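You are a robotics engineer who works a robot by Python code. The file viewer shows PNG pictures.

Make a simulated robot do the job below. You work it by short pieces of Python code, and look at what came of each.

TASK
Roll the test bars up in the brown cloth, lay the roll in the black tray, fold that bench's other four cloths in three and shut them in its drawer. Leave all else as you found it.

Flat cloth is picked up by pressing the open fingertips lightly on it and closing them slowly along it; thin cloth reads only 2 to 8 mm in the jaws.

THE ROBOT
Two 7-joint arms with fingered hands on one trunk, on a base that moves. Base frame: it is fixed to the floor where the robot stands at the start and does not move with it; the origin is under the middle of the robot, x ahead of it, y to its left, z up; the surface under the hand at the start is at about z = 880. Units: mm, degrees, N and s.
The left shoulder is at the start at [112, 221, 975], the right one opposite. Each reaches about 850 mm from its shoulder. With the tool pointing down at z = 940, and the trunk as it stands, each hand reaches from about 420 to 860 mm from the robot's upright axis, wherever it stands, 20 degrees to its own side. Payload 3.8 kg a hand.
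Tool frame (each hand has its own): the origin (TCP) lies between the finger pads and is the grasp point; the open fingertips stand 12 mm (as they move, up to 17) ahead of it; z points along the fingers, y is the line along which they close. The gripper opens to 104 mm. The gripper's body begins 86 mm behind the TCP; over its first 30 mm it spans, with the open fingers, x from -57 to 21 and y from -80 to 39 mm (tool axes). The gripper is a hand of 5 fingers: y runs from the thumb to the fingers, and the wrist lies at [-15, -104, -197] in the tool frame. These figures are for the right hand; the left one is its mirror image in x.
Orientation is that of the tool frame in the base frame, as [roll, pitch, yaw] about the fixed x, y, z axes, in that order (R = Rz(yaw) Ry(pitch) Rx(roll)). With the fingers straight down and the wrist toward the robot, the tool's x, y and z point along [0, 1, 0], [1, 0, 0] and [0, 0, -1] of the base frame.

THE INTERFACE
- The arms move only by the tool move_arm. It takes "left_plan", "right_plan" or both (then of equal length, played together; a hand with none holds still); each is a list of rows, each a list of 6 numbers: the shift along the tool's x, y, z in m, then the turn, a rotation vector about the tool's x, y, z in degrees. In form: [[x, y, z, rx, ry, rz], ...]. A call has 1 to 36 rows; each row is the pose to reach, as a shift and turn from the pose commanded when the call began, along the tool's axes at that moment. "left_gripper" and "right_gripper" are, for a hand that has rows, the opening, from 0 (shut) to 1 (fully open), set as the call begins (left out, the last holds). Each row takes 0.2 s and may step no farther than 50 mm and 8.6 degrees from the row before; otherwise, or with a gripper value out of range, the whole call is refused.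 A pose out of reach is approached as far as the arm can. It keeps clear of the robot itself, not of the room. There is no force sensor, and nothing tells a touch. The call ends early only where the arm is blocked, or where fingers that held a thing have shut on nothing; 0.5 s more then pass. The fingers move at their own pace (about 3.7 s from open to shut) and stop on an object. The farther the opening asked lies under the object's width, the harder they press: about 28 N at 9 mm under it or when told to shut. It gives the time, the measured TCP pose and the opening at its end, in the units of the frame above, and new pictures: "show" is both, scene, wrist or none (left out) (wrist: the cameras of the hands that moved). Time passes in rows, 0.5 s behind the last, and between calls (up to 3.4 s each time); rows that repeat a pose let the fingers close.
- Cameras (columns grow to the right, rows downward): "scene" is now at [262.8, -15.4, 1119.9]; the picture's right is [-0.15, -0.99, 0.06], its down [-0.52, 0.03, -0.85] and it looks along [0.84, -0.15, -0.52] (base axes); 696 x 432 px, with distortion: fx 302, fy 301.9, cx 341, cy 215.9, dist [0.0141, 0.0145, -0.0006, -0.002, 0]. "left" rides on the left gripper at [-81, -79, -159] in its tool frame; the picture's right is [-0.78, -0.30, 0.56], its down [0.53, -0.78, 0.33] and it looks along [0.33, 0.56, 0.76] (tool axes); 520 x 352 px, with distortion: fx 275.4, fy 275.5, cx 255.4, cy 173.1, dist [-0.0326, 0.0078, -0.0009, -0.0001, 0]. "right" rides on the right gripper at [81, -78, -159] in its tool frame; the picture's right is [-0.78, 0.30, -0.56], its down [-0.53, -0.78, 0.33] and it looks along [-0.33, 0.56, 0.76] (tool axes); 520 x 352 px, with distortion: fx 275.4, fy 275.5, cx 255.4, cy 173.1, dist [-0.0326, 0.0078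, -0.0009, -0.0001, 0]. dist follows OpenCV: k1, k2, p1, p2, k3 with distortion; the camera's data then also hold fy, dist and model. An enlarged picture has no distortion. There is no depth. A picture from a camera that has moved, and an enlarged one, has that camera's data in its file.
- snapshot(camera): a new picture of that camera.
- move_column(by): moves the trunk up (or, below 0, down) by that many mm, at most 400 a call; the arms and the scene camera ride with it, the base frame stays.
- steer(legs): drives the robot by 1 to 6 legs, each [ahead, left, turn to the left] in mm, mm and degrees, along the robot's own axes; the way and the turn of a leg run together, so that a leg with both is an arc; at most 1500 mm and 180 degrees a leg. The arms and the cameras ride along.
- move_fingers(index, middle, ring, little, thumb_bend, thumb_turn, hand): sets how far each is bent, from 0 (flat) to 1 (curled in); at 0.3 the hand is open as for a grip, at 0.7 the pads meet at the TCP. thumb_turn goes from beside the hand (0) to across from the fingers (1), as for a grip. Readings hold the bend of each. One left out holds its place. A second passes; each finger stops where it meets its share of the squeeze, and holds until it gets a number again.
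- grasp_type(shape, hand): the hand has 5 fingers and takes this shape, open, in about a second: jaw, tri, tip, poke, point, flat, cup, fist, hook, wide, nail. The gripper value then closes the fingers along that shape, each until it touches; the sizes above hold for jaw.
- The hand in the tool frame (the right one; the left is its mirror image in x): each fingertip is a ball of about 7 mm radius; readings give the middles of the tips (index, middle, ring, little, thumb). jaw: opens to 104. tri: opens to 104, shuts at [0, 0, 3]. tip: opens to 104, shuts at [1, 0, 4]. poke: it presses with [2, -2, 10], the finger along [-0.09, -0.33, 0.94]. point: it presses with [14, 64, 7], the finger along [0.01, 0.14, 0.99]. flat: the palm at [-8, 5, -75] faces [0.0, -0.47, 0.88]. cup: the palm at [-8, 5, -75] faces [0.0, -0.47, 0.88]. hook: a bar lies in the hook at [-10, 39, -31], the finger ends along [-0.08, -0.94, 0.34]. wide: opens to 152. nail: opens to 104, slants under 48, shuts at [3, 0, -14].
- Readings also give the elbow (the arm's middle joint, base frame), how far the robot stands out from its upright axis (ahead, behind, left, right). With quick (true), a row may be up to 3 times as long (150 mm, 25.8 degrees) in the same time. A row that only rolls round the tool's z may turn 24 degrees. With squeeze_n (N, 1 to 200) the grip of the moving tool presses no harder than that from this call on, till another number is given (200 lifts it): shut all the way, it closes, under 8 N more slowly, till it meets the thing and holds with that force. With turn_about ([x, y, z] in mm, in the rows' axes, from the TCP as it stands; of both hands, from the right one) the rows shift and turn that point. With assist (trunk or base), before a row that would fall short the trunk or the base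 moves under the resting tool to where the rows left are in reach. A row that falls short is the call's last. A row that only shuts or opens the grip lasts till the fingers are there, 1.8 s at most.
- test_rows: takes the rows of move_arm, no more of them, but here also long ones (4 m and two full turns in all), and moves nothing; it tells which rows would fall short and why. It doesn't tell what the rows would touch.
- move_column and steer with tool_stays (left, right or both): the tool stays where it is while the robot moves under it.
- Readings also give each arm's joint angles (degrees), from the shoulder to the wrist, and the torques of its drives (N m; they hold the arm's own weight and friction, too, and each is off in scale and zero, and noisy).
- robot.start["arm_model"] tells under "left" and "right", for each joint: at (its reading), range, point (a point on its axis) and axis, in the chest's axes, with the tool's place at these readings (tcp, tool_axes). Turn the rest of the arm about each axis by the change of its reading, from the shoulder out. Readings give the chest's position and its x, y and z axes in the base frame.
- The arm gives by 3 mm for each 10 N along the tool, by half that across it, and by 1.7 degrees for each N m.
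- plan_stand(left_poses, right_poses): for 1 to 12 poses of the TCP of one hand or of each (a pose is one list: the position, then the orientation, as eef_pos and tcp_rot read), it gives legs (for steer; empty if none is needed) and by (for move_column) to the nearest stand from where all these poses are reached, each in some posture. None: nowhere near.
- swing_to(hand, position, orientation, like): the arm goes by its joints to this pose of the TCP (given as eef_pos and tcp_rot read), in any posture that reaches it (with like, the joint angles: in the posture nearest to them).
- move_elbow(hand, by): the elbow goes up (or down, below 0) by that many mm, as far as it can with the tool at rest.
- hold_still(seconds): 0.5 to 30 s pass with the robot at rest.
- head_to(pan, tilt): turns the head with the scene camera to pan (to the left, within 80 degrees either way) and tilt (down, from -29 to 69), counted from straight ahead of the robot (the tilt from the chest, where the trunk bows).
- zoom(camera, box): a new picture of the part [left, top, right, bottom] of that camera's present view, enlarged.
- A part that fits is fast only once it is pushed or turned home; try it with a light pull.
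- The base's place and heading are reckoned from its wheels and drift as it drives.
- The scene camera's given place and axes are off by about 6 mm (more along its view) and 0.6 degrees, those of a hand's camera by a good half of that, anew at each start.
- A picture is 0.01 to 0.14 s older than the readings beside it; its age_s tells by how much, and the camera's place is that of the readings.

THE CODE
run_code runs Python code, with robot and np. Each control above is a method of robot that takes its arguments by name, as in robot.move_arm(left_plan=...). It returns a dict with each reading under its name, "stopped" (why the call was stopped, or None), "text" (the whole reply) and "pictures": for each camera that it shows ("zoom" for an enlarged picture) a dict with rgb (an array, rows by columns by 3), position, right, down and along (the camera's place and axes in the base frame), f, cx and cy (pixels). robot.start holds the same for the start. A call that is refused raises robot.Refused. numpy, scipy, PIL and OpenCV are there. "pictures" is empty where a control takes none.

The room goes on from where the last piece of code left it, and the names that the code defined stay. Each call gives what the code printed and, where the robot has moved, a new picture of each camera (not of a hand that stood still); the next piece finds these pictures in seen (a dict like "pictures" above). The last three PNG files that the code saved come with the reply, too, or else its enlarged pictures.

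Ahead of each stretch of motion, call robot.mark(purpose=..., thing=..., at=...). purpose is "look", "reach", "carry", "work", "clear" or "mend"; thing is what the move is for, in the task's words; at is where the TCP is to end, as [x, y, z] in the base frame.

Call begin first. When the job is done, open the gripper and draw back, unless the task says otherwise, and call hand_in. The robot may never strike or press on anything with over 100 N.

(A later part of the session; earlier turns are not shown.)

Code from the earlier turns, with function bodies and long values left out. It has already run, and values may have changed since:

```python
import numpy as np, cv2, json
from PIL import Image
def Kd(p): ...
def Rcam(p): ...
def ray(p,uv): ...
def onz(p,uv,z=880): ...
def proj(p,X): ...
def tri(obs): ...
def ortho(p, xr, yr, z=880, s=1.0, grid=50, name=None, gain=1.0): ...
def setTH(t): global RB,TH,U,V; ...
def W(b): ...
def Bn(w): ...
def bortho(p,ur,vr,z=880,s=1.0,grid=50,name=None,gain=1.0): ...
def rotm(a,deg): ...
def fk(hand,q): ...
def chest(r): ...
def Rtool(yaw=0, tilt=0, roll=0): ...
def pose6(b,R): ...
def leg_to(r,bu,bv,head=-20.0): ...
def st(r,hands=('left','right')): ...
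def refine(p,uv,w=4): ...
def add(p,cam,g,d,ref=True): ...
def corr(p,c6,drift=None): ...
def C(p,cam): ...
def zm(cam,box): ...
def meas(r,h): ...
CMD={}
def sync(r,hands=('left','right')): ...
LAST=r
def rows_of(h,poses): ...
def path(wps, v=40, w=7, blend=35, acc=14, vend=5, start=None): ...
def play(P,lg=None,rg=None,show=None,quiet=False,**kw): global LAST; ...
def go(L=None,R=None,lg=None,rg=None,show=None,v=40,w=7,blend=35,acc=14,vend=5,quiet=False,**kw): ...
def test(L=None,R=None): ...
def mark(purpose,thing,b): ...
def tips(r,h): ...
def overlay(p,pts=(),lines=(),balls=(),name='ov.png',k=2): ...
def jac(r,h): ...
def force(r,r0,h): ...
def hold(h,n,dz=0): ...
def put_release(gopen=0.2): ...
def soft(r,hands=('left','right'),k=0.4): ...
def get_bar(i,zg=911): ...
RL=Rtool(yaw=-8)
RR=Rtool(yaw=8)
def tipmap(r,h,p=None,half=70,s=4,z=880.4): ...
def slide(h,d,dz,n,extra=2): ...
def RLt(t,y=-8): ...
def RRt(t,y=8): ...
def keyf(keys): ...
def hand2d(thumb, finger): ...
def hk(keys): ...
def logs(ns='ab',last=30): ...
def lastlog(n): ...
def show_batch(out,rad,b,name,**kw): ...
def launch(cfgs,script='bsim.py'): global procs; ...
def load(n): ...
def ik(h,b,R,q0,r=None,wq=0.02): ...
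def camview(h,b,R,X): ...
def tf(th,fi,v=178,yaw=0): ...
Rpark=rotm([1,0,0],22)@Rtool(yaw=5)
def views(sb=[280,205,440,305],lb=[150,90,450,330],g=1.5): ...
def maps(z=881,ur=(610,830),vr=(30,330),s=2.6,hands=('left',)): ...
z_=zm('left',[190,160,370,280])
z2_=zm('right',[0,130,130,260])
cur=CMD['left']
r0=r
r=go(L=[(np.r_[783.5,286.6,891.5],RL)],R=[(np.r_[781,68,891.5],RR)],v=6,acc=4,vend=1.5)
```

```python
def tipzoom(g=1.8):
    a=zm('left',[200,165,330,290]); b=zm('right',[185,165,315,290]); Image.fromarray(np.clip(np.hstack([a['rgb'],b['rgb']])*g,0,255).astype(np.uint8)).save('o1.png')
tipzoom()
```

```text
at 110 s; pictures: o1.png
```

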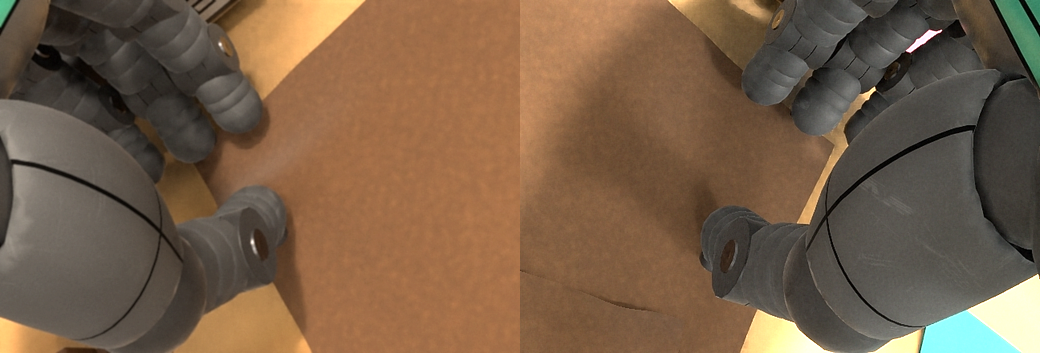

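```python
mark('work','brown cloth',[773,288,893])
def slide2(h,d,z,R,fr):
    p,R0=CMD[h]; y=R0[:,1]*[1,1,0]; y/=np.linalg.norm(y)
    return [(np.r_[(p+y*d*f)[:2],z],R) for f in fr]
fr=[.45,.75,1,1,1,1,1]
r=play({'left':slide2('left',-9,893,RLt(-1),fr),'right':slide2('right',-12,892.3,RRt(-2),fr)},lg=0,rg=0)
for h in('left','right'): print(force(r,r0,h),r[h+'_fingertips'])
tipzoom()
```

```text
STOPPED stopped in row 7 (left hand): the held thing left the tool; the commanded pose is now the measured one
t 112.6 stop stopped in row 7 (left hand): the held thing left the tool; the commanded pose is now the measured one base [132.4 137.9] -19.4 chest z 1225.5
left [776.3 287.4 896.6] y [ 0.99 -0.14 -0.02] z [-0.02 -0.   -1.  ] open 0.0 q [96.7, 30.5, -117.1, 73.2, 70.9, -38.0, 50.1] elb [ 425.  487. 1223.]
right [769.5  67.3 894.8] y [ 0.99  0.14 -0.03] z [-0.03 -0.   -1.  ] open 0.0 q [95.7, 22.0, -115.6, 71.4, -112.2, 43.4, -121.1] elb [ 448. -166. 1219.]
Traceback (most recent call last):
  File "code64", line 7, in <module>
    r=play({'left':slide2('left',-9,893,RLt(-1),fr),'right':slide2('right',-12,892.3,RRt(-2),fr)},lg=0,rg=0)
  File "code13", line 45, in play
    print('STOPPED',r['stopped']); sync(r,list(P)); st(r,list(P)); raise RuntimeError('stopped')
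                                                                   ^^^^^^^^^^^^^^^^^^^^^^^^^^^^^
RuntimeError: stopped
at 113 s; pictures: scene, right, left
```

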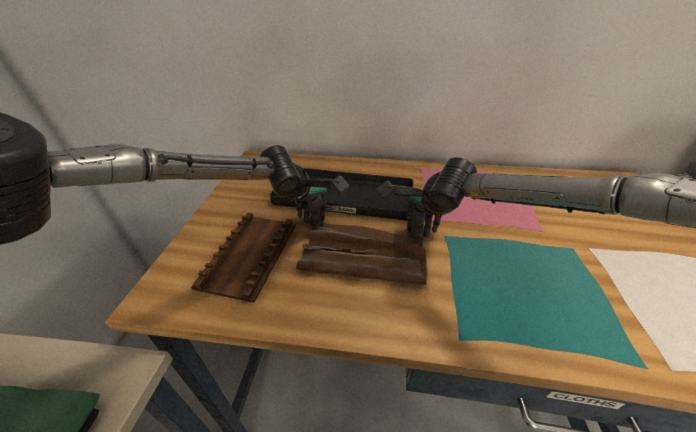

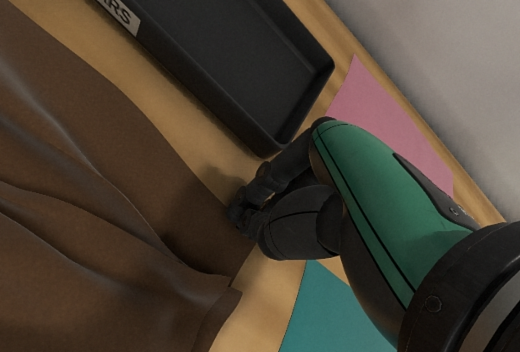

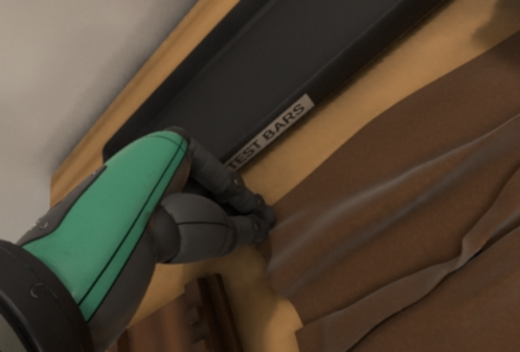

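```python
r=LAST; print(r['left_fingertips'],r['right_fingertips'])
tipzoom(); a=zm('scene',[280,195,440,295]); Image.fromarray(np.clip(a['rgb']*1.6,0,255).astype(np.uint8)).save('o2.png')
```

```text
[[-7.7, 5.8, 5.4], [10.9, -0.5, 4.8], [28.0, 0.7, 1.4], [42.6, 1.2, -12.6], [0.7, -0.3, 3.6]] [[7.0, 2.7, 4.2], [-11.9, -1.6, 3.3], [-27.6, -0.7, -0.2], [-43.1, 2.3, -12.1], [-1.3, 1.4, 1.5]]
at 115 s; pictures: o1.png, o2.png
```

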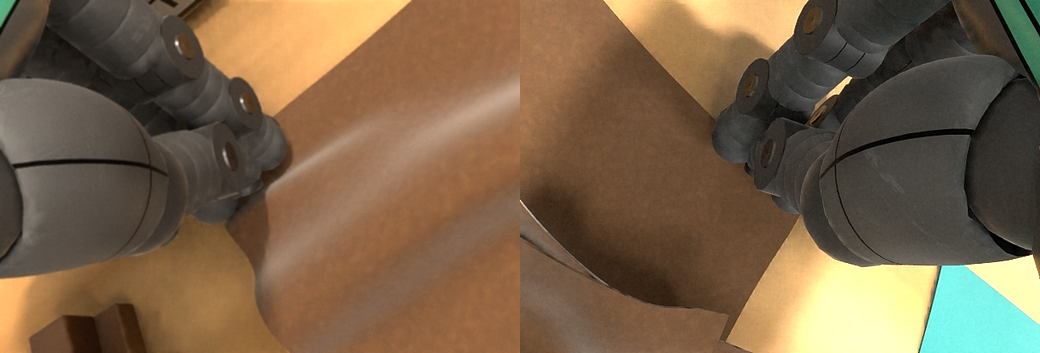

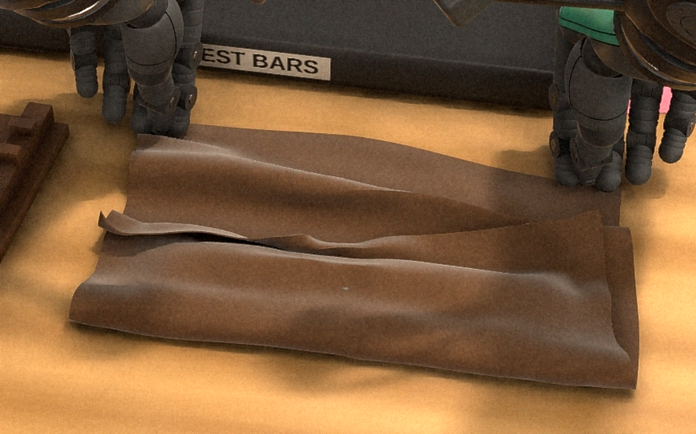

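```python
mark('mend','brown cloth',[781,287,892])
r=go(L=[(np.r_[778,287,894],RLt(-2)),(np.r_[781,287,893.3],RLt(-2))],R=[(np.r_[773,67.5,892.8],RRt(-2)),(np.r_[778,68,892.8],RRt(-2))],lg=0.37,rg=0.37,v=1.6,acc=1.5,vend=1.5,blend=1)
r=go(L=[(np.r_[781,287,892.3],RLt(1))],R=[(np.r_[778,68,891.5],RRt(1))],v=3,w=2,acc=2,vend=2)
for h in('left','right'): print(force(r,r0,h),r[h+'_fingertips'])
tipzoom(); a=zm('scene',[280,195,440,295]); Image.fromarray(np.clip(a['rgb']*1.6,0,255).astype(np.uint8)).save('o2.png')
```

```text
left t 116.7 at [780.8 286.3 895.9] err [-0.2 -0.7  2.6] rot err [-0.4 -0.4  0. ] open 33.2 q [96, 29, -116, 70, 74, -38, 47]
right t 116.7 at [777.5  67.5 894.9] err [-0.5 -0.5  2.1] rot err [ 0.2 -0.5 -0.2] open 38.4 q [95, 21, -115, 68, -111, 43, -123]
left t 117.8 at [779.9 286.1 896.1] err [-1.1 -0.9  3.8] rot err [-0.3  0.   0.2] open 37.5 q [96, 30, -117, 73, 68, -37, 53]
right t 117.8 at [776.4  68.2 895. ] err [-1.6  0.2  3.5] rot err [ 0.1 -0.2  0.2] open 38.1 q [95, 22, -116, 72, -117, 41, -118]
[-3.   1.5 10.7] [[-6.2, 26.4, 4.9], [11.1, 28.5, 3.8], [26.8, 27.0, -0.3], [41.8, 28.3, -11.5], [1.2, -26.8, 3.7]]
[ 0.2 -0.4  5.2] [[5.7, 26.4, 4.0], [-11.4, 26.6, 4.4], [-27.6, 27.7, 0.3], [-43.0, 28.5, -12.2], [-0.8, -25.9, 3.0]]
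at 118 s; pictures: scene, right, left, o1.png, o2.png
```

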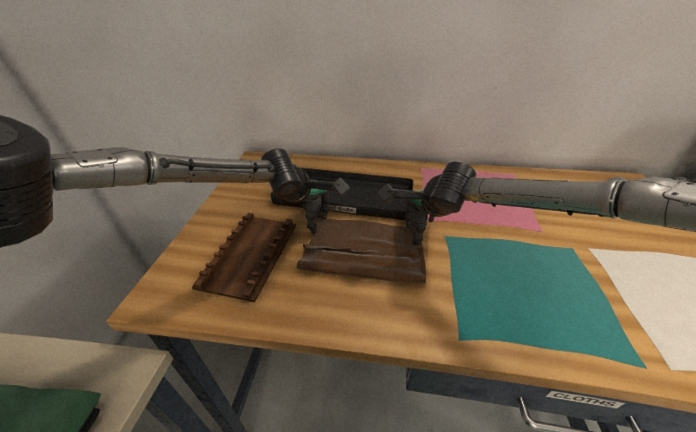

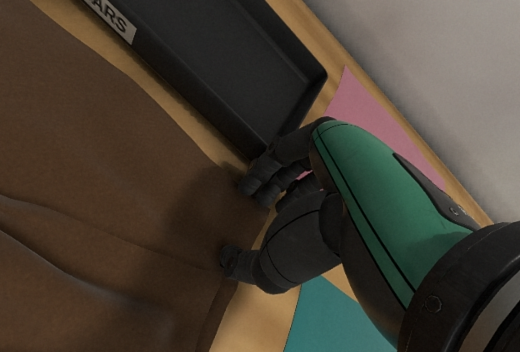

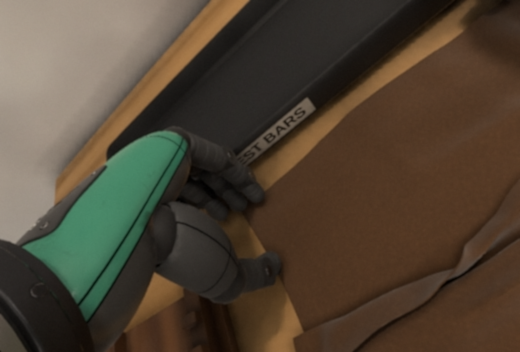

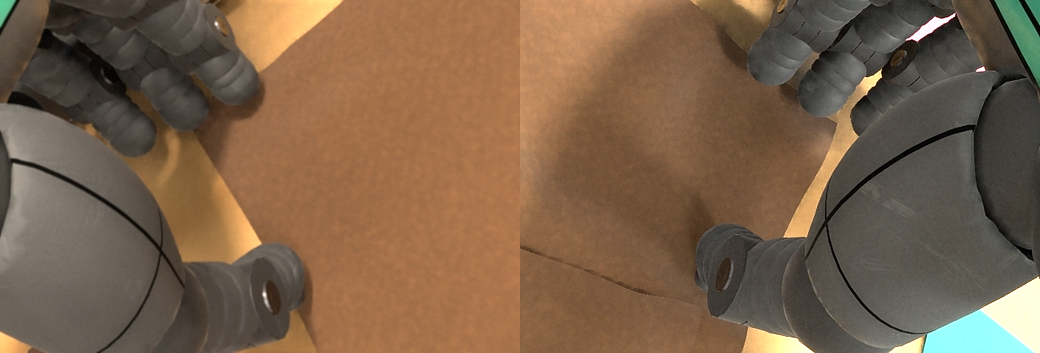

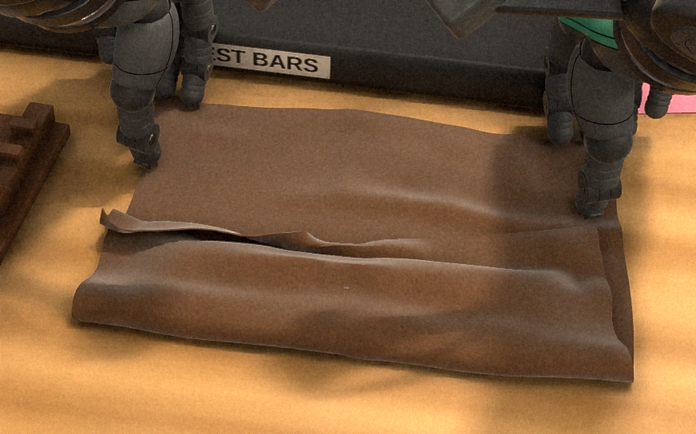

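```python
mark('work','brown cloth',[767,288,893])
fr=[.3,.5,.7,.85,1,1,1,1]
def safe(f,*a,**k):
    try: return f(*a,**k)
    except RuntimeError: return LAST
r=safe(play,{'left':slide2('left',-13,892.3,RLt(0.5),fr),'right':slide2('right',-13,891.2,RRt(0.5),fr)},lg=0,rg=0)
for h in('left','right'): print(force(r,r0,h),r[h+'_fingertips'])
tipzoom(); a=zm('scene',[280,195,440,295]); Image.fromarray(np.clip(a['rgb']*1.6,0,255).astype(np.uint8)).save('o2.png')
```

```text
left t 119.9 at [766.1 286.9 896.2] err [-2.1 -1.9  3.9] rot err [-0.  -0.   0.1] open 0.0 q [97, 32, -117, 77, 66, -38, 55]
right t 119.9 at [763.4  66.1 894.9] err [-1.7 -0.1  3.7] rot err [ 0.1 -0.2  0.3] open 0.0 q [96, 24, -116, 76, -118, 42, -116]
[-2.3 -1.1  9.1] [[-6.3, 2.9, 3.5], [11.0, -0.5, 3.2], [27.1, 0.0, 1.3], [41.8, 2.1, -12.4], [0.1, -10.7, 4.3]]
[-1.7 -0.3  7.1] [[7.9, 0.7, 3.4], [-12.4, -0.8, 3.4], [-27.7, 1.0, -0.6], [-43.0, 1.9, -12.2], [0.3, -8.3, 2.8]]
at 120 s; pictures: scene, right, left, o1.png, o2.png
```

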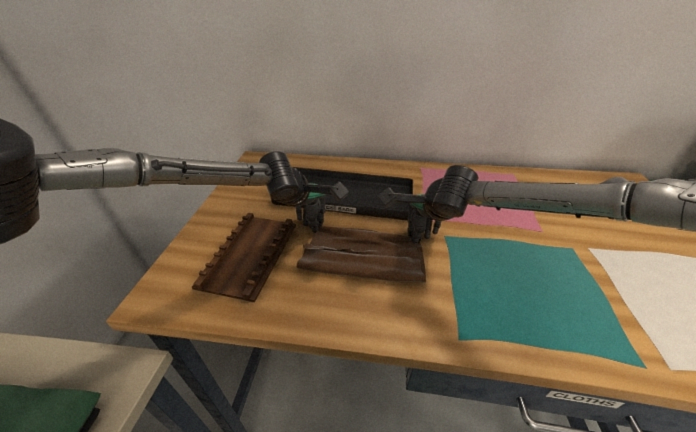

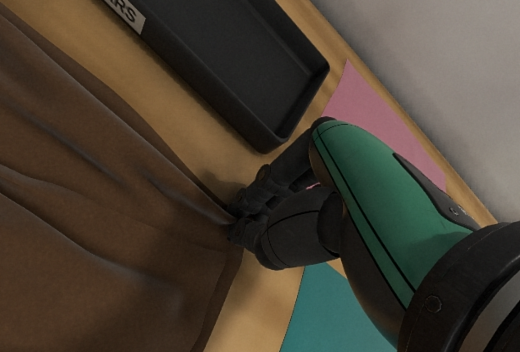

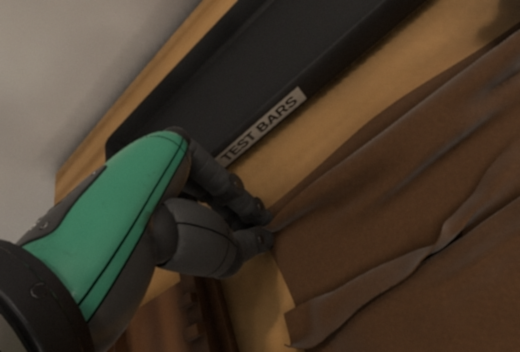

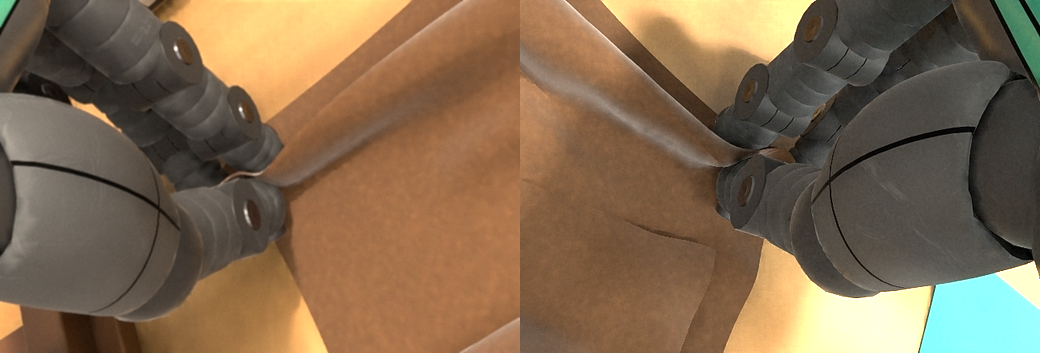

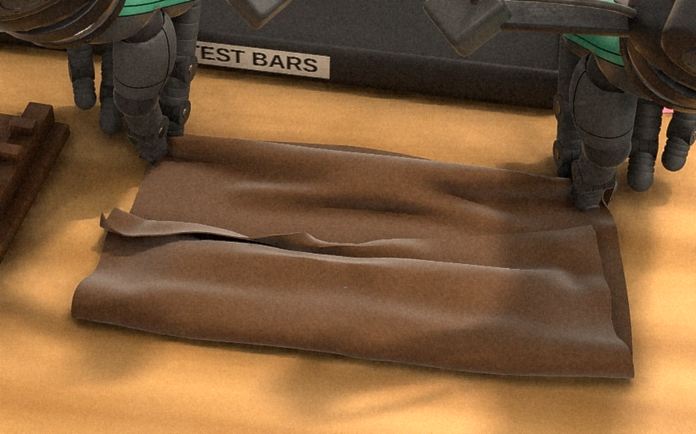

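```python
wl=[([757,287,925],RLt(3)),([712,288,952],RLt(8)),([668,288,940],RLt(13)),([636,288,918],RLt(16))]
wr=[([757,68,925],RRt(3)),([712,68,952],RRt(8)),([668,68,940],RRt(13)),([636,68,918],RRt(16))]
test(L=wl+[([590,288,905],RLt(16))],R=wr+[([590,68,905],RRt(16))])
```

```text
every row is in reach
left fingertips at the last pose, as now bent (base frame): [[653.0, 62.0, 901.0], [657.0, 79.0, 901.0], [665.0, 93.0, 903.0], [670.0, 107.0, 916.0], [645.0, 73.0, 899.0]]
right fingertips at the last pose, as now bent (base frame): [[582.0, -131.0, 901.0], [576.0, -148.0, 900.0], [571.0, -165.0, 904.0], [567.0, -179.0, 916.0], [571.0, -135.0, 899.0]]
at 124 s; pictures: scene
```

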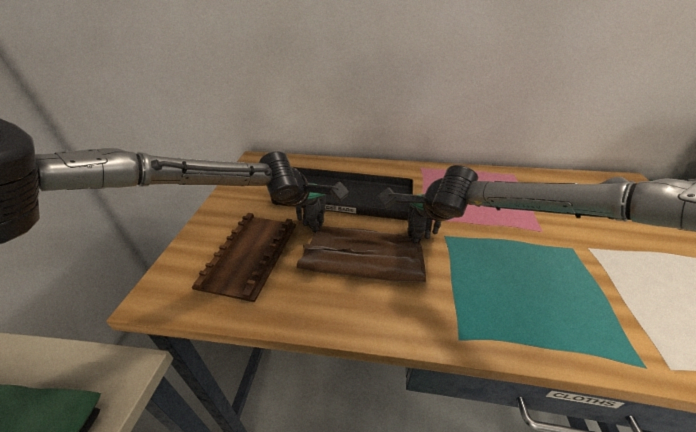

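```python
mark('work','brown cloth',[636,288,918])
r=go(L=wl,R=wr,v=13,w=4,acc=5,vend=3,blend=25)
def views2(sb=[280,215,440,315],g=1.6):
    a=zm('scene',sb); b=zm('left',[170,40,520,300]); c=zm('right',[0,40,350,300])
    f=lambda p:np.clip(p['rgb']*g,0,255).astype(np.uint8)
    Image.fromarray(f(a)).save('v1.png'); Image.fromarray(np.hstack([f(b),f(c)])).save('v2.png'); return a,b,c
Zb,Zl,Zr=views2()
```

```text
left t 127.4 at [634.8 287.1 916.9] err [-1.2 -0.9 -1.1] rot err [ 0.   0.1 -0.1] open 0.0 q [94, 56, -117, 122, 16, -52, 92]
right t 127.4 at [635.1  68.  917.6] err [-0.9  0.  -0.4] rot err [-0.   0.2 -0.1] open 0.0 q [97, 41, -119, 119, -161, 62, -79]
at 128 s; pictures: scene, right, left, v1.png, v2.png
```

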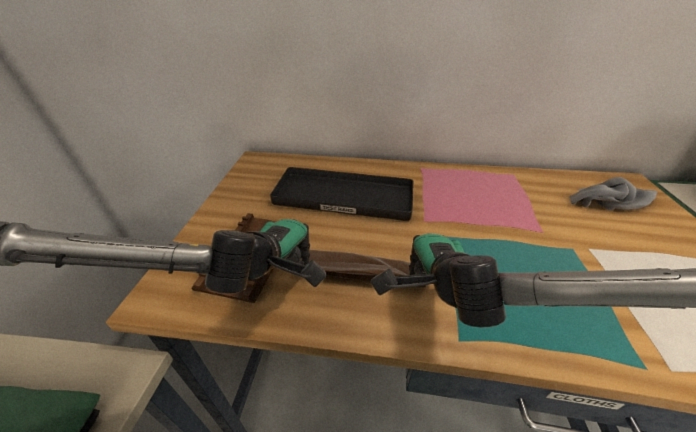

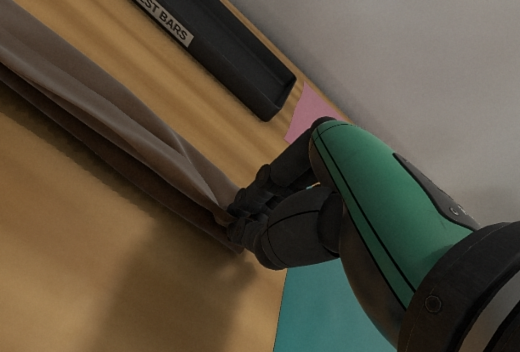

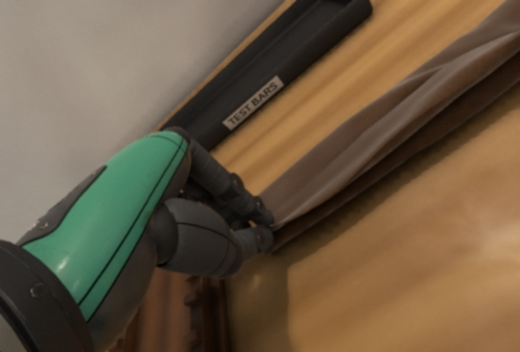

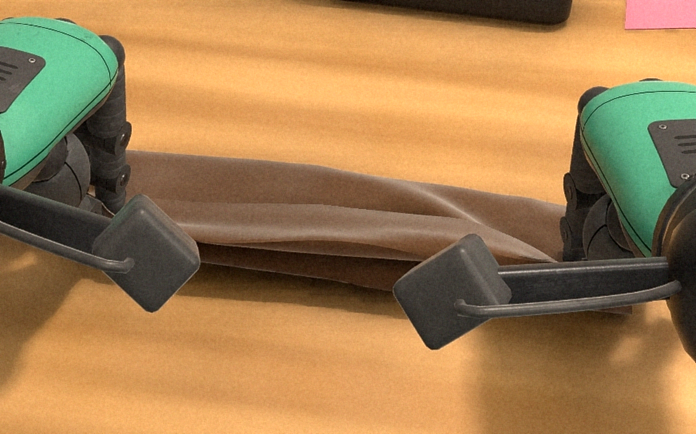

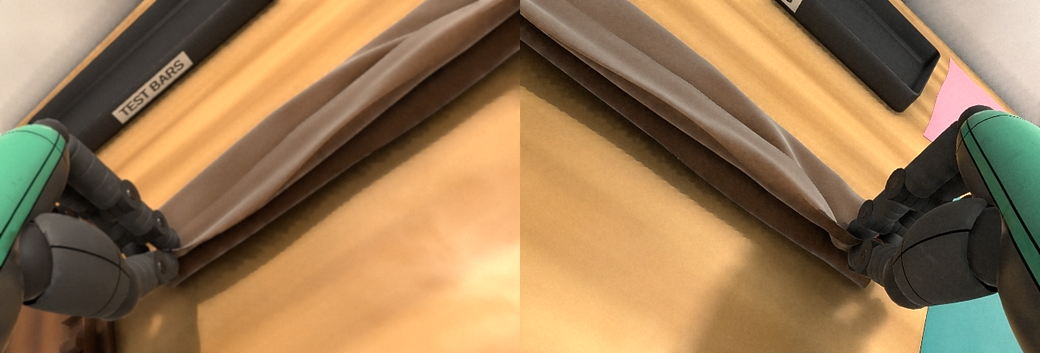

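```python
a=bortho(Zb,(580,740),(30,330),z=886,s=2.6,grid=20,gain=1.7); b=bortho(C(seen['left'],'left'),(580,740),(30,330),z=886,s=2.6,grid=20,gain=1.7)
Image.fromarray(np.vstack([a,b])).save('o1.png')
```

```text
at 128 s; pictures: o1.png
```

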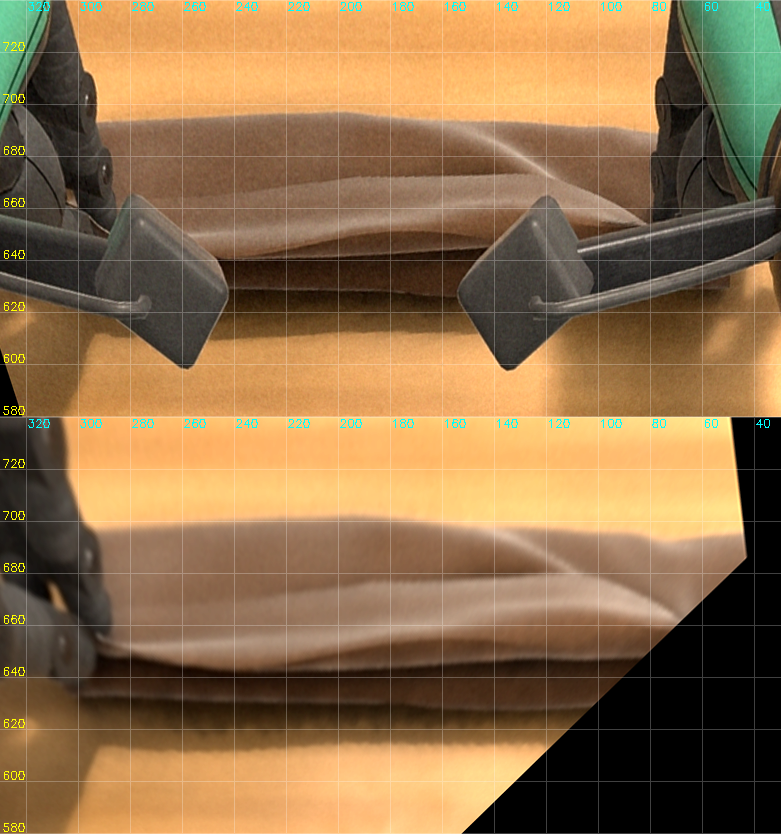

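```python
mark('work','brown cloth',[594,290,899])
r=go(L=[([612,290,910],RLt(14)),([594,290,899],RLt(12))],R=[([612,66,910],RRt(14)),([594,66,899],RRt(12))],v=8,w=4,acc=4,vend=2,blend=10)
Zb,Zl,Zr=views2()
a=bortho(Zb,(560,720),(30,330),z=886,s=2.6,grid=20,gain=1.7); b=bortho(C(seen['left'],'left'),(560,720),(30,330),z=886,s=2.6,grid=20,gain=1.7) if False else bortho(Zl,(560,720),(30,330),z=886,s=2.6,grid=20,gain=1.7)
Image.fromarray(np.vstack([a,b])).save('o1.png')
```

```text
left t 129.8 at [592.7 289.  898.4] err [-1.3 -1.  -0.6] rot err [-0.4  0.1 -0.1] open 0.0 q [95, 59, -120, 127, 16, -55, 92]
right t 129.8 at [593.7  65.6 898.4] err [-0.3 -0.4 -0.6] rot err [ 0.  -0.3 -0.2] open 0.0 q [95, 42, -120, 124, -161, 65, -78]
at 130 s; pictures: scene, right, left, v1.png, v2.png, o1.png
```

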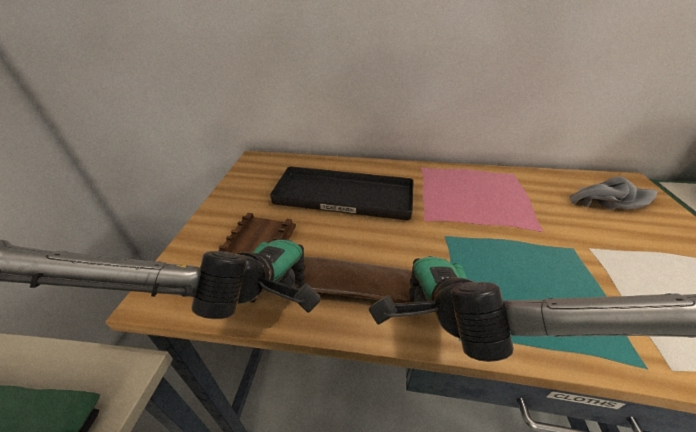

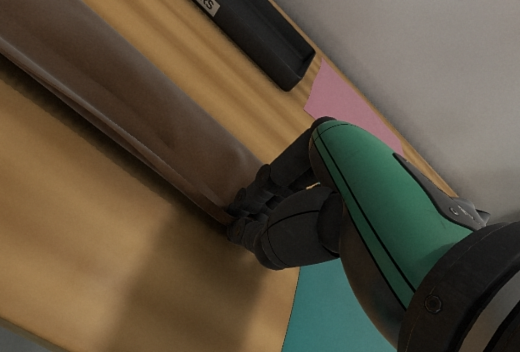

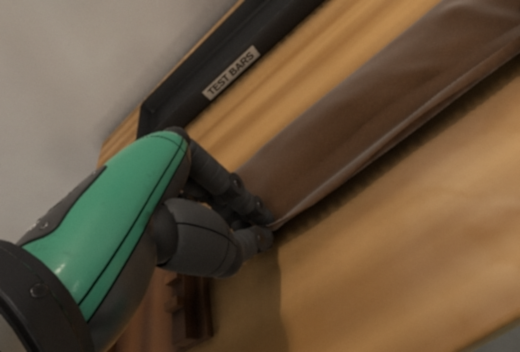

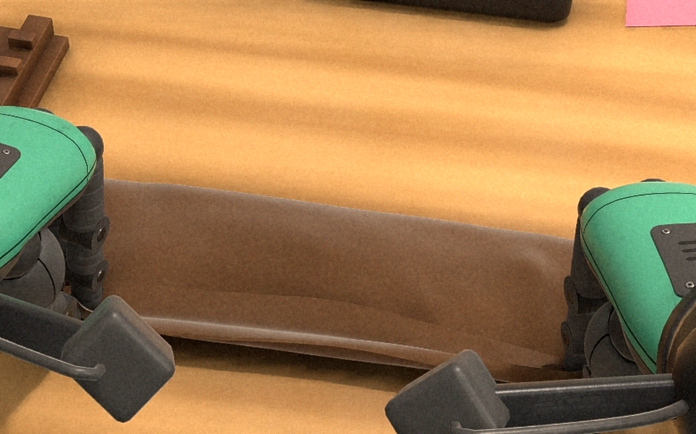

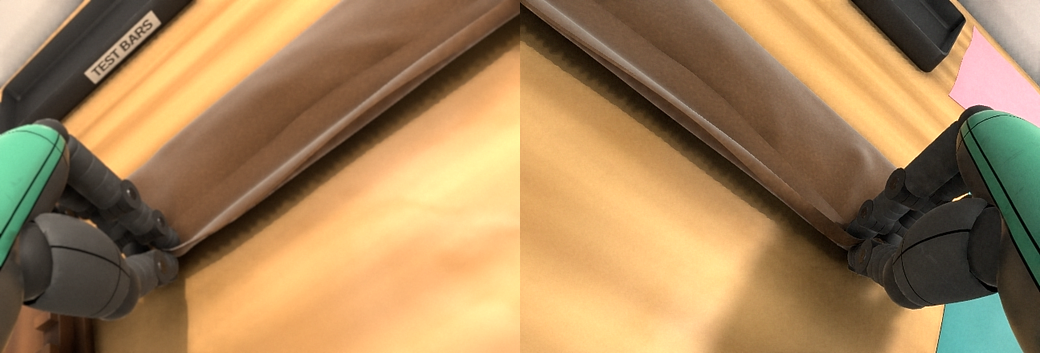

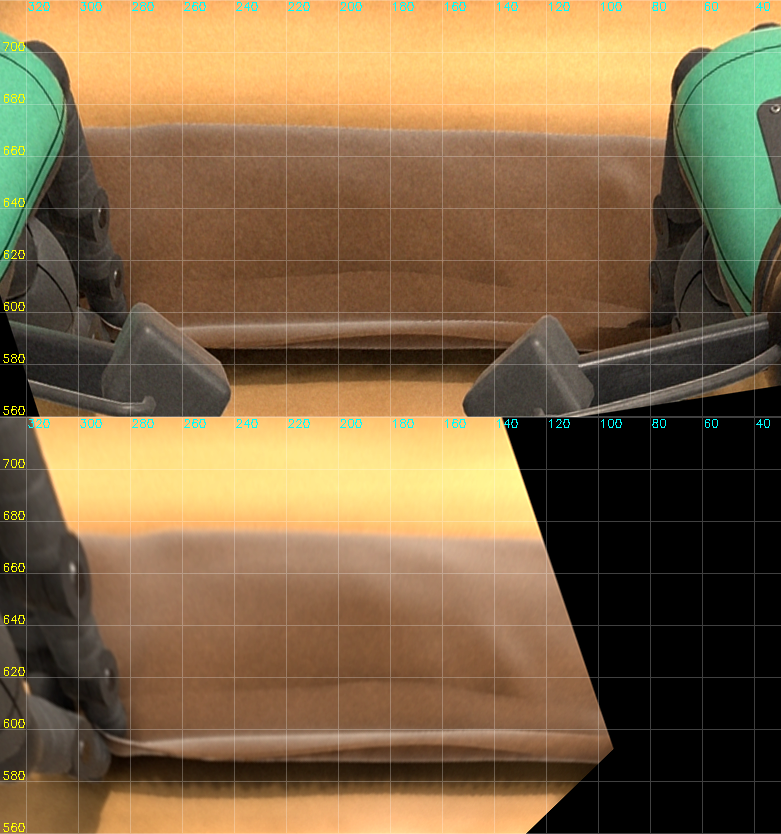

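```python
mark('work','brown cloth',[565,290,897])
r=go(L=[([565,290,897],RLt(9))],R=[([565,66,897],RRt(9))],v=8,w=4,acc=4,vend=2)
mark('clear','brown cloth',[530,290,935])
r=go(L=[([555,290,898],RLt(8)),([528,290,902],RLt(5)),([520,292,935],RLt(3))],R=[([555,66,898],RRt(8)),([528,66,902],RRt(5)),([520,60,935],RRt(3))],lg=0.27,rg=0.27,v=9,w=4,acc=2.5,vend=4,blend=10)
Zb,Zl,Zr=views2(sb=[270,230,445,340])
```

```text
left t 131.8 at [563.9 289.  896.1] err [-1.1 -1.  -0.9] rot err [-0.3  0.  -0. ] open 0.0 q [94, 61, -121, 131, 18, -57, 91]
right t 131.8 at [564.2  65.3 896.4] err [-0.8 -0.7 -0.6] rot err [0.1 0.  0.1] open 0.0 q [96, 44, -120, 128, -158, 67, -79]
left t 134.2 at [518.7 291.1 934.4] err [-1.3 -0.9 -0.6] rot err [-0.1  0.1  0.2] open 29.1 q [102, 66, -120, 141, 32, -63, 84]
right t 134.2 at [518.9  59.4 934.4] err [-1.1 -0.6 -0.6] rot err [ 0.3 -0.2  0.1] open 30.4 q [102, 48, -119, 137, -146, 71, -82]
at 134 s; pictures: scene, right, left, v1.png, v2.png
```

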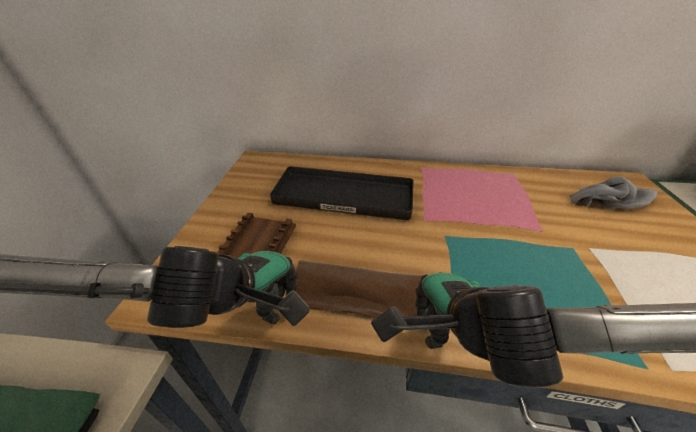

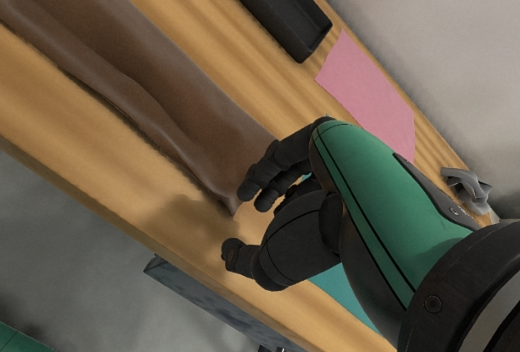

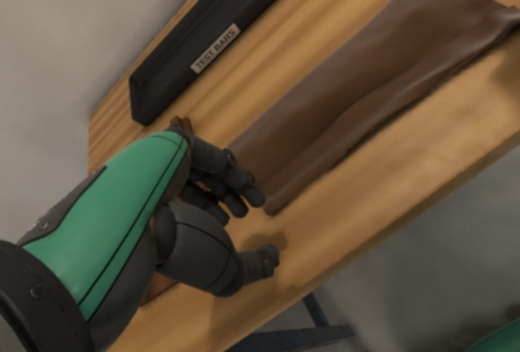

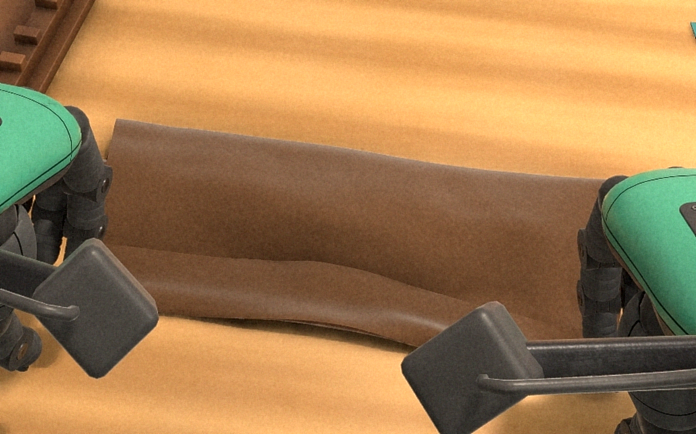

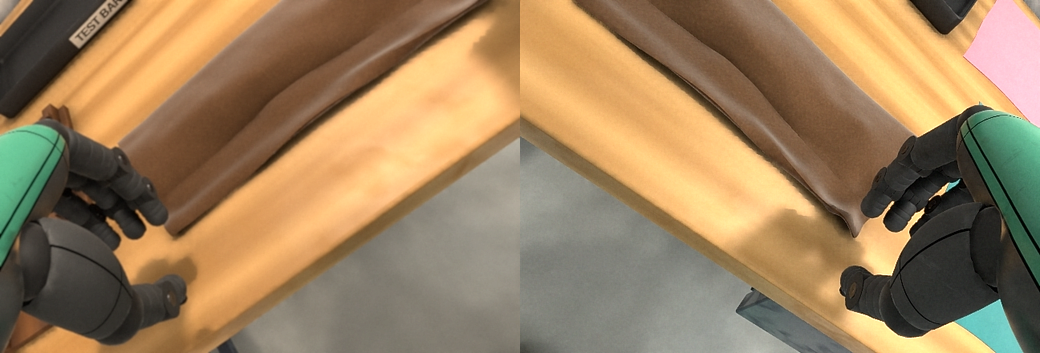

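```python
soft(r,k=0.6)
mark('reach','roll',[628,176,897])
R0_=Rtool()
r=go(L=[(np.r_[600,215,950],R0_),(np.r_[628,176,935],R0_),(np.r_[628,176,920],R0_)],R=[(np.r_[600,-20,955],rotm([1,0,0],10)@Rtool(yaw=6)),(np.r_[660,-70,950],Rpark),(np.r_[680,-80,945],Rpark)],lg=0.62,v=28,vend=4)
soft(r,k=0.5)
maps(z=886,ur=(530,700)); z_=zm('right',[0,150,160,310]); Image.fromarray(np.clip(z_['rgb']*1.8,0,255).astype(np.uint8)).save('o3.png')
```

```text
left t 137.4 at [628.  175.9 919.7] err [ 0.  -0.1 -0.3] rot err [ 0.1  0.  -0. ] open 63.9 q [98, 30, -112, 108, 47, -67, 92]
right t 137.4 at [680.1 -79.5 945.1] err [0.1 0.5 0.1] rot err [-0.2  0.2  0.1] open 30.4 q [106, 65, -121, 103, -101, 26, -132]
at 137 s; pictures: scene, right, left, o1.png, o2.png, o3.png
```

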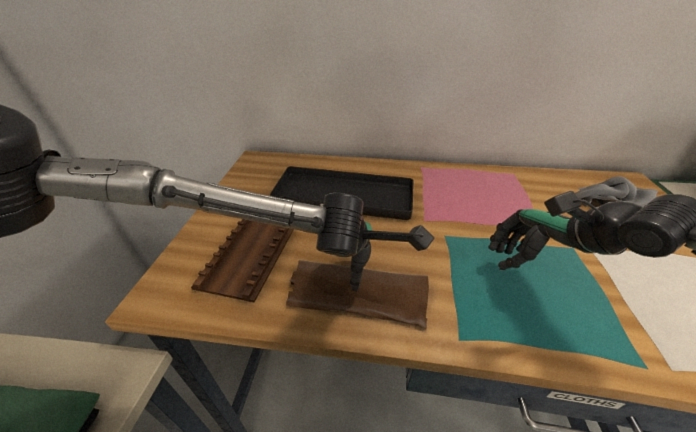

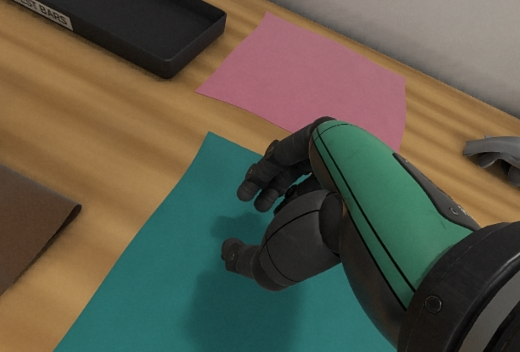

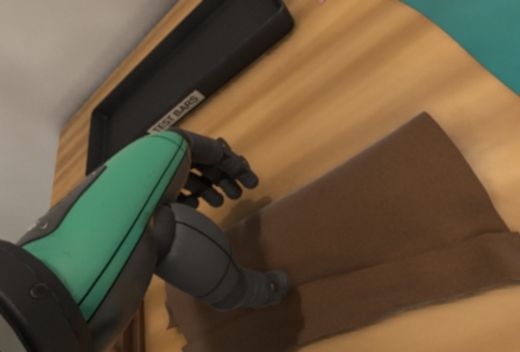

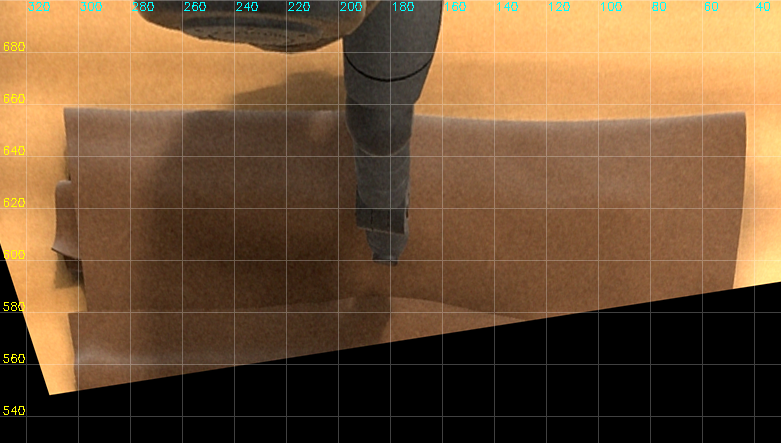

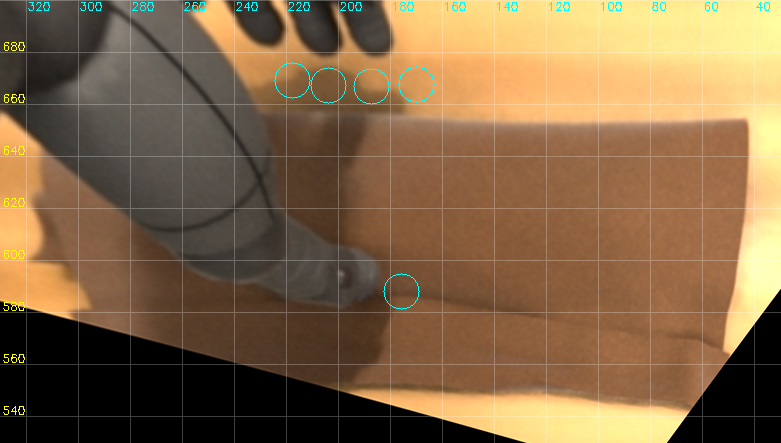

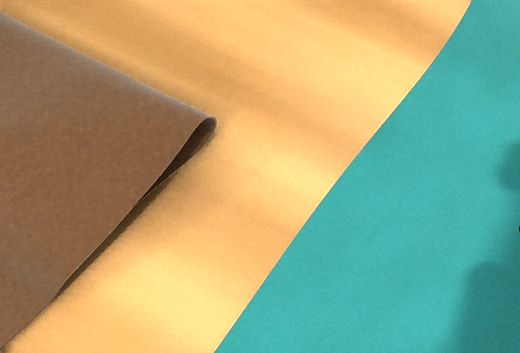

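```python
r0=r
r=go(L=[(np.r_[631,174,895.5],R0_)],v=8,acc=5,vend=2); print(force(r,r0,'left'))
r=safe(play,{'left':hold('left',7)},lg=0.0,squeeze_n=18); print(force(r,r0,'left'),r['left_fingertips'])
Zb,Zl,Zr=views(sb=[270,230,445,340],lb=[150,90,520,352])
```

```text
left t 138.7 at [630.3 173.5 895. ] err [-0.7 -0.5 -0.5] rot err [ 0.1  0.  -0. ] open 63.9 q [95, 29, -112, 106, 44, -65, 93]
[-0.3  0.4  0.3]
left t 142.4 at [631. 173. 899.] err [-0.  -1.   3.5] rot err [-0.  0. -0.] open 34.1 q [95, 29, -112, 106, 45, -66, 93]
[ 0.8 -0.1  8.3] [[-5.9, 16.7, 4.8], [11.3, 16.5, 4.5], [26.5, 13.0, 0.0], [42.4, 11.8, -12.4], [-0.4, -40.2, 3.0]]
at 143 s; pictures: scene, left, v1.png, v2.png
```

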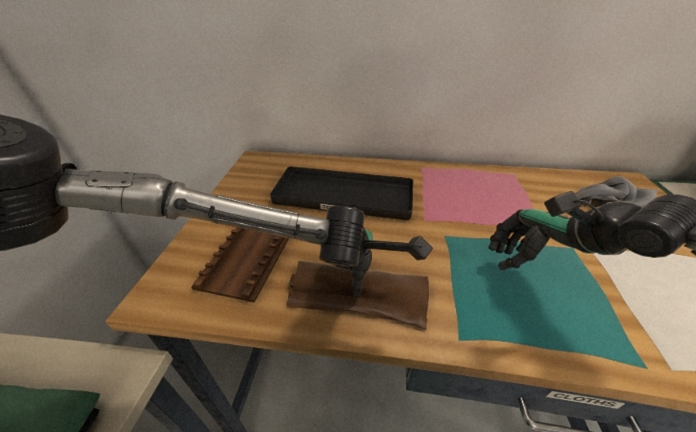

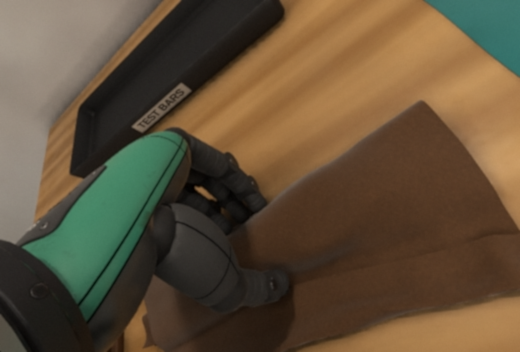

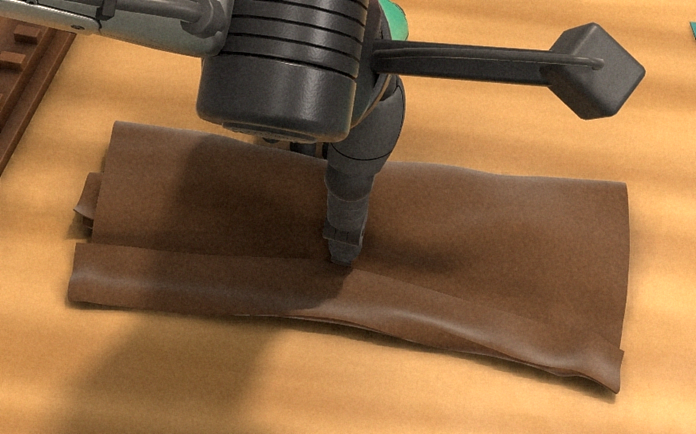

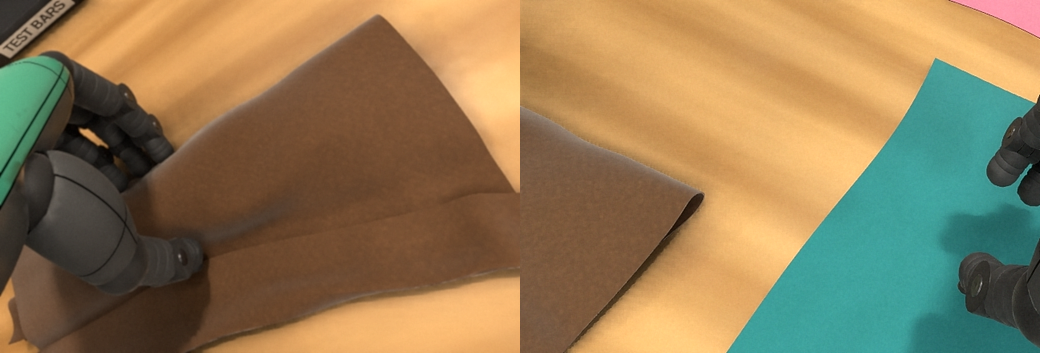

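```python
mark('work','roll',[690,174,975])
r=safe(go,L=[(np.r_[634,174,922],R0_)],v=7,acc=3,vend=3); print(force(r,r0,'left'),r['left_fingertips'])
Zb,Zl,Zr=views(sb=[270,230,445,340],lb=[150,90,520,352])
```

```text
STOPPED stopped in row 6 (left hand): the held thing left the tool; the commanded pose is now the measured one
t 144.6 stop stopped in row 6 (left hand): the held thing left the tool; the commanded pose is now the measured one base [132.4 137.9] -19.4 chest z 1225.3
left [633.6 173.5 922.1] y [ 1. -0. -0.] z [-0.  0. -1.] open 0.0 q [96.8, 30.0, -110.2, 106.8, 47.5, -67.1, 90.8] elb [ 427.  483. 1226.]
[0.2 0.2 0.1] [[-5.9, -1.6, 3.3], [10.7, -2.6, 4.3], [27.0, 8.3, 0.4], [43.1, 1.7, -11.8], [-0.5, -13.3, 2.7]]
at 145 s; pictures: scene, left, v1.png, v2.png
```

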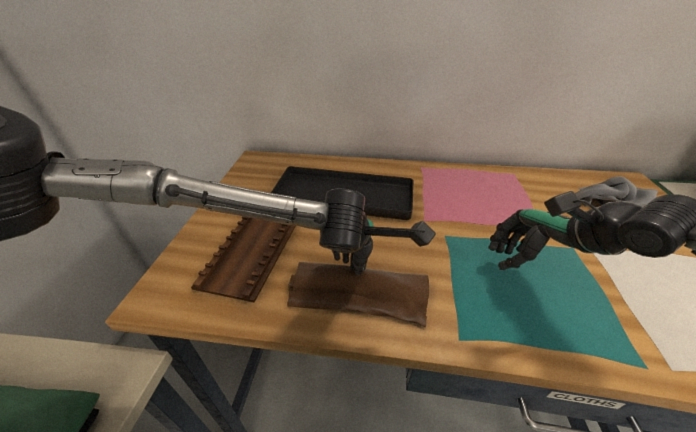

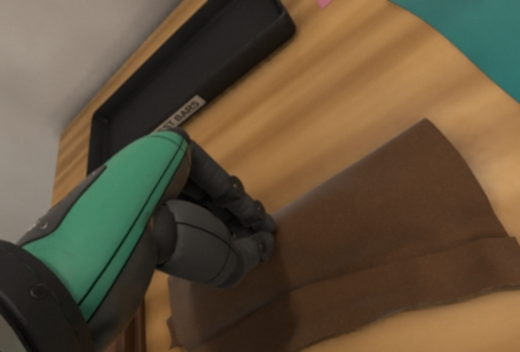

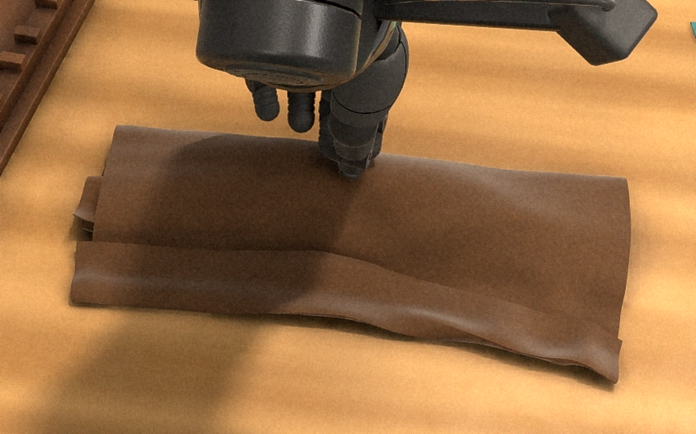

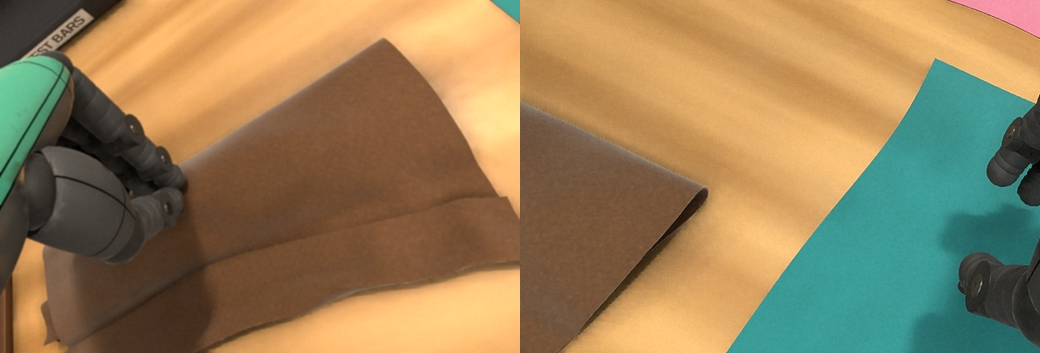

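```python
def enh(im,lo=2,hi=98,mask=None):
    g=cv2.GaussianBlur(im.astype(np.float32),(0,0),1.2); a,b=np.percentile(g[mask] if mask is not None else g,[lo,hi]); return np.clip((g-a)/(b-a)*255,0,255).astype(np.uint8)
a=bortho(Zb,(530,680),(30,330),z=890,s=3,grid=0); m=a[...,0]<110
b=bortho(C(seen['left'],'left'),(530,680),(30,330),z=890,s=3,grid=0)
im=np.vstack([enh(a,3,99,m&(a[...,0]>20)),enh(b,3,99,(b[...,0]<125)&(b[...,0]>20))])
for v_ in range(40,330,20): cv2.putText(im,str(v_),(int((330-v_)*3),12),0,.4,(0,0,255),1); cv2.line(im,(int((330-v_)*3),0),(int((330-v_)*3),25),(0,0,255),1)
for u_ in range(540,680,20):
    for o in(0,450): cv2.putText(im,str(u_),(2,int((680-u_)*3)+o),0,.4,(0,0,255),1); cv2.line(im,(0,int((680-u_)*3)+o),(40,int((680-u_)*3)+o),(0,0,255),1)
Image.fromarray(im).save('o1.png')
```

```text
at 145 s; pictures: o1.png
```

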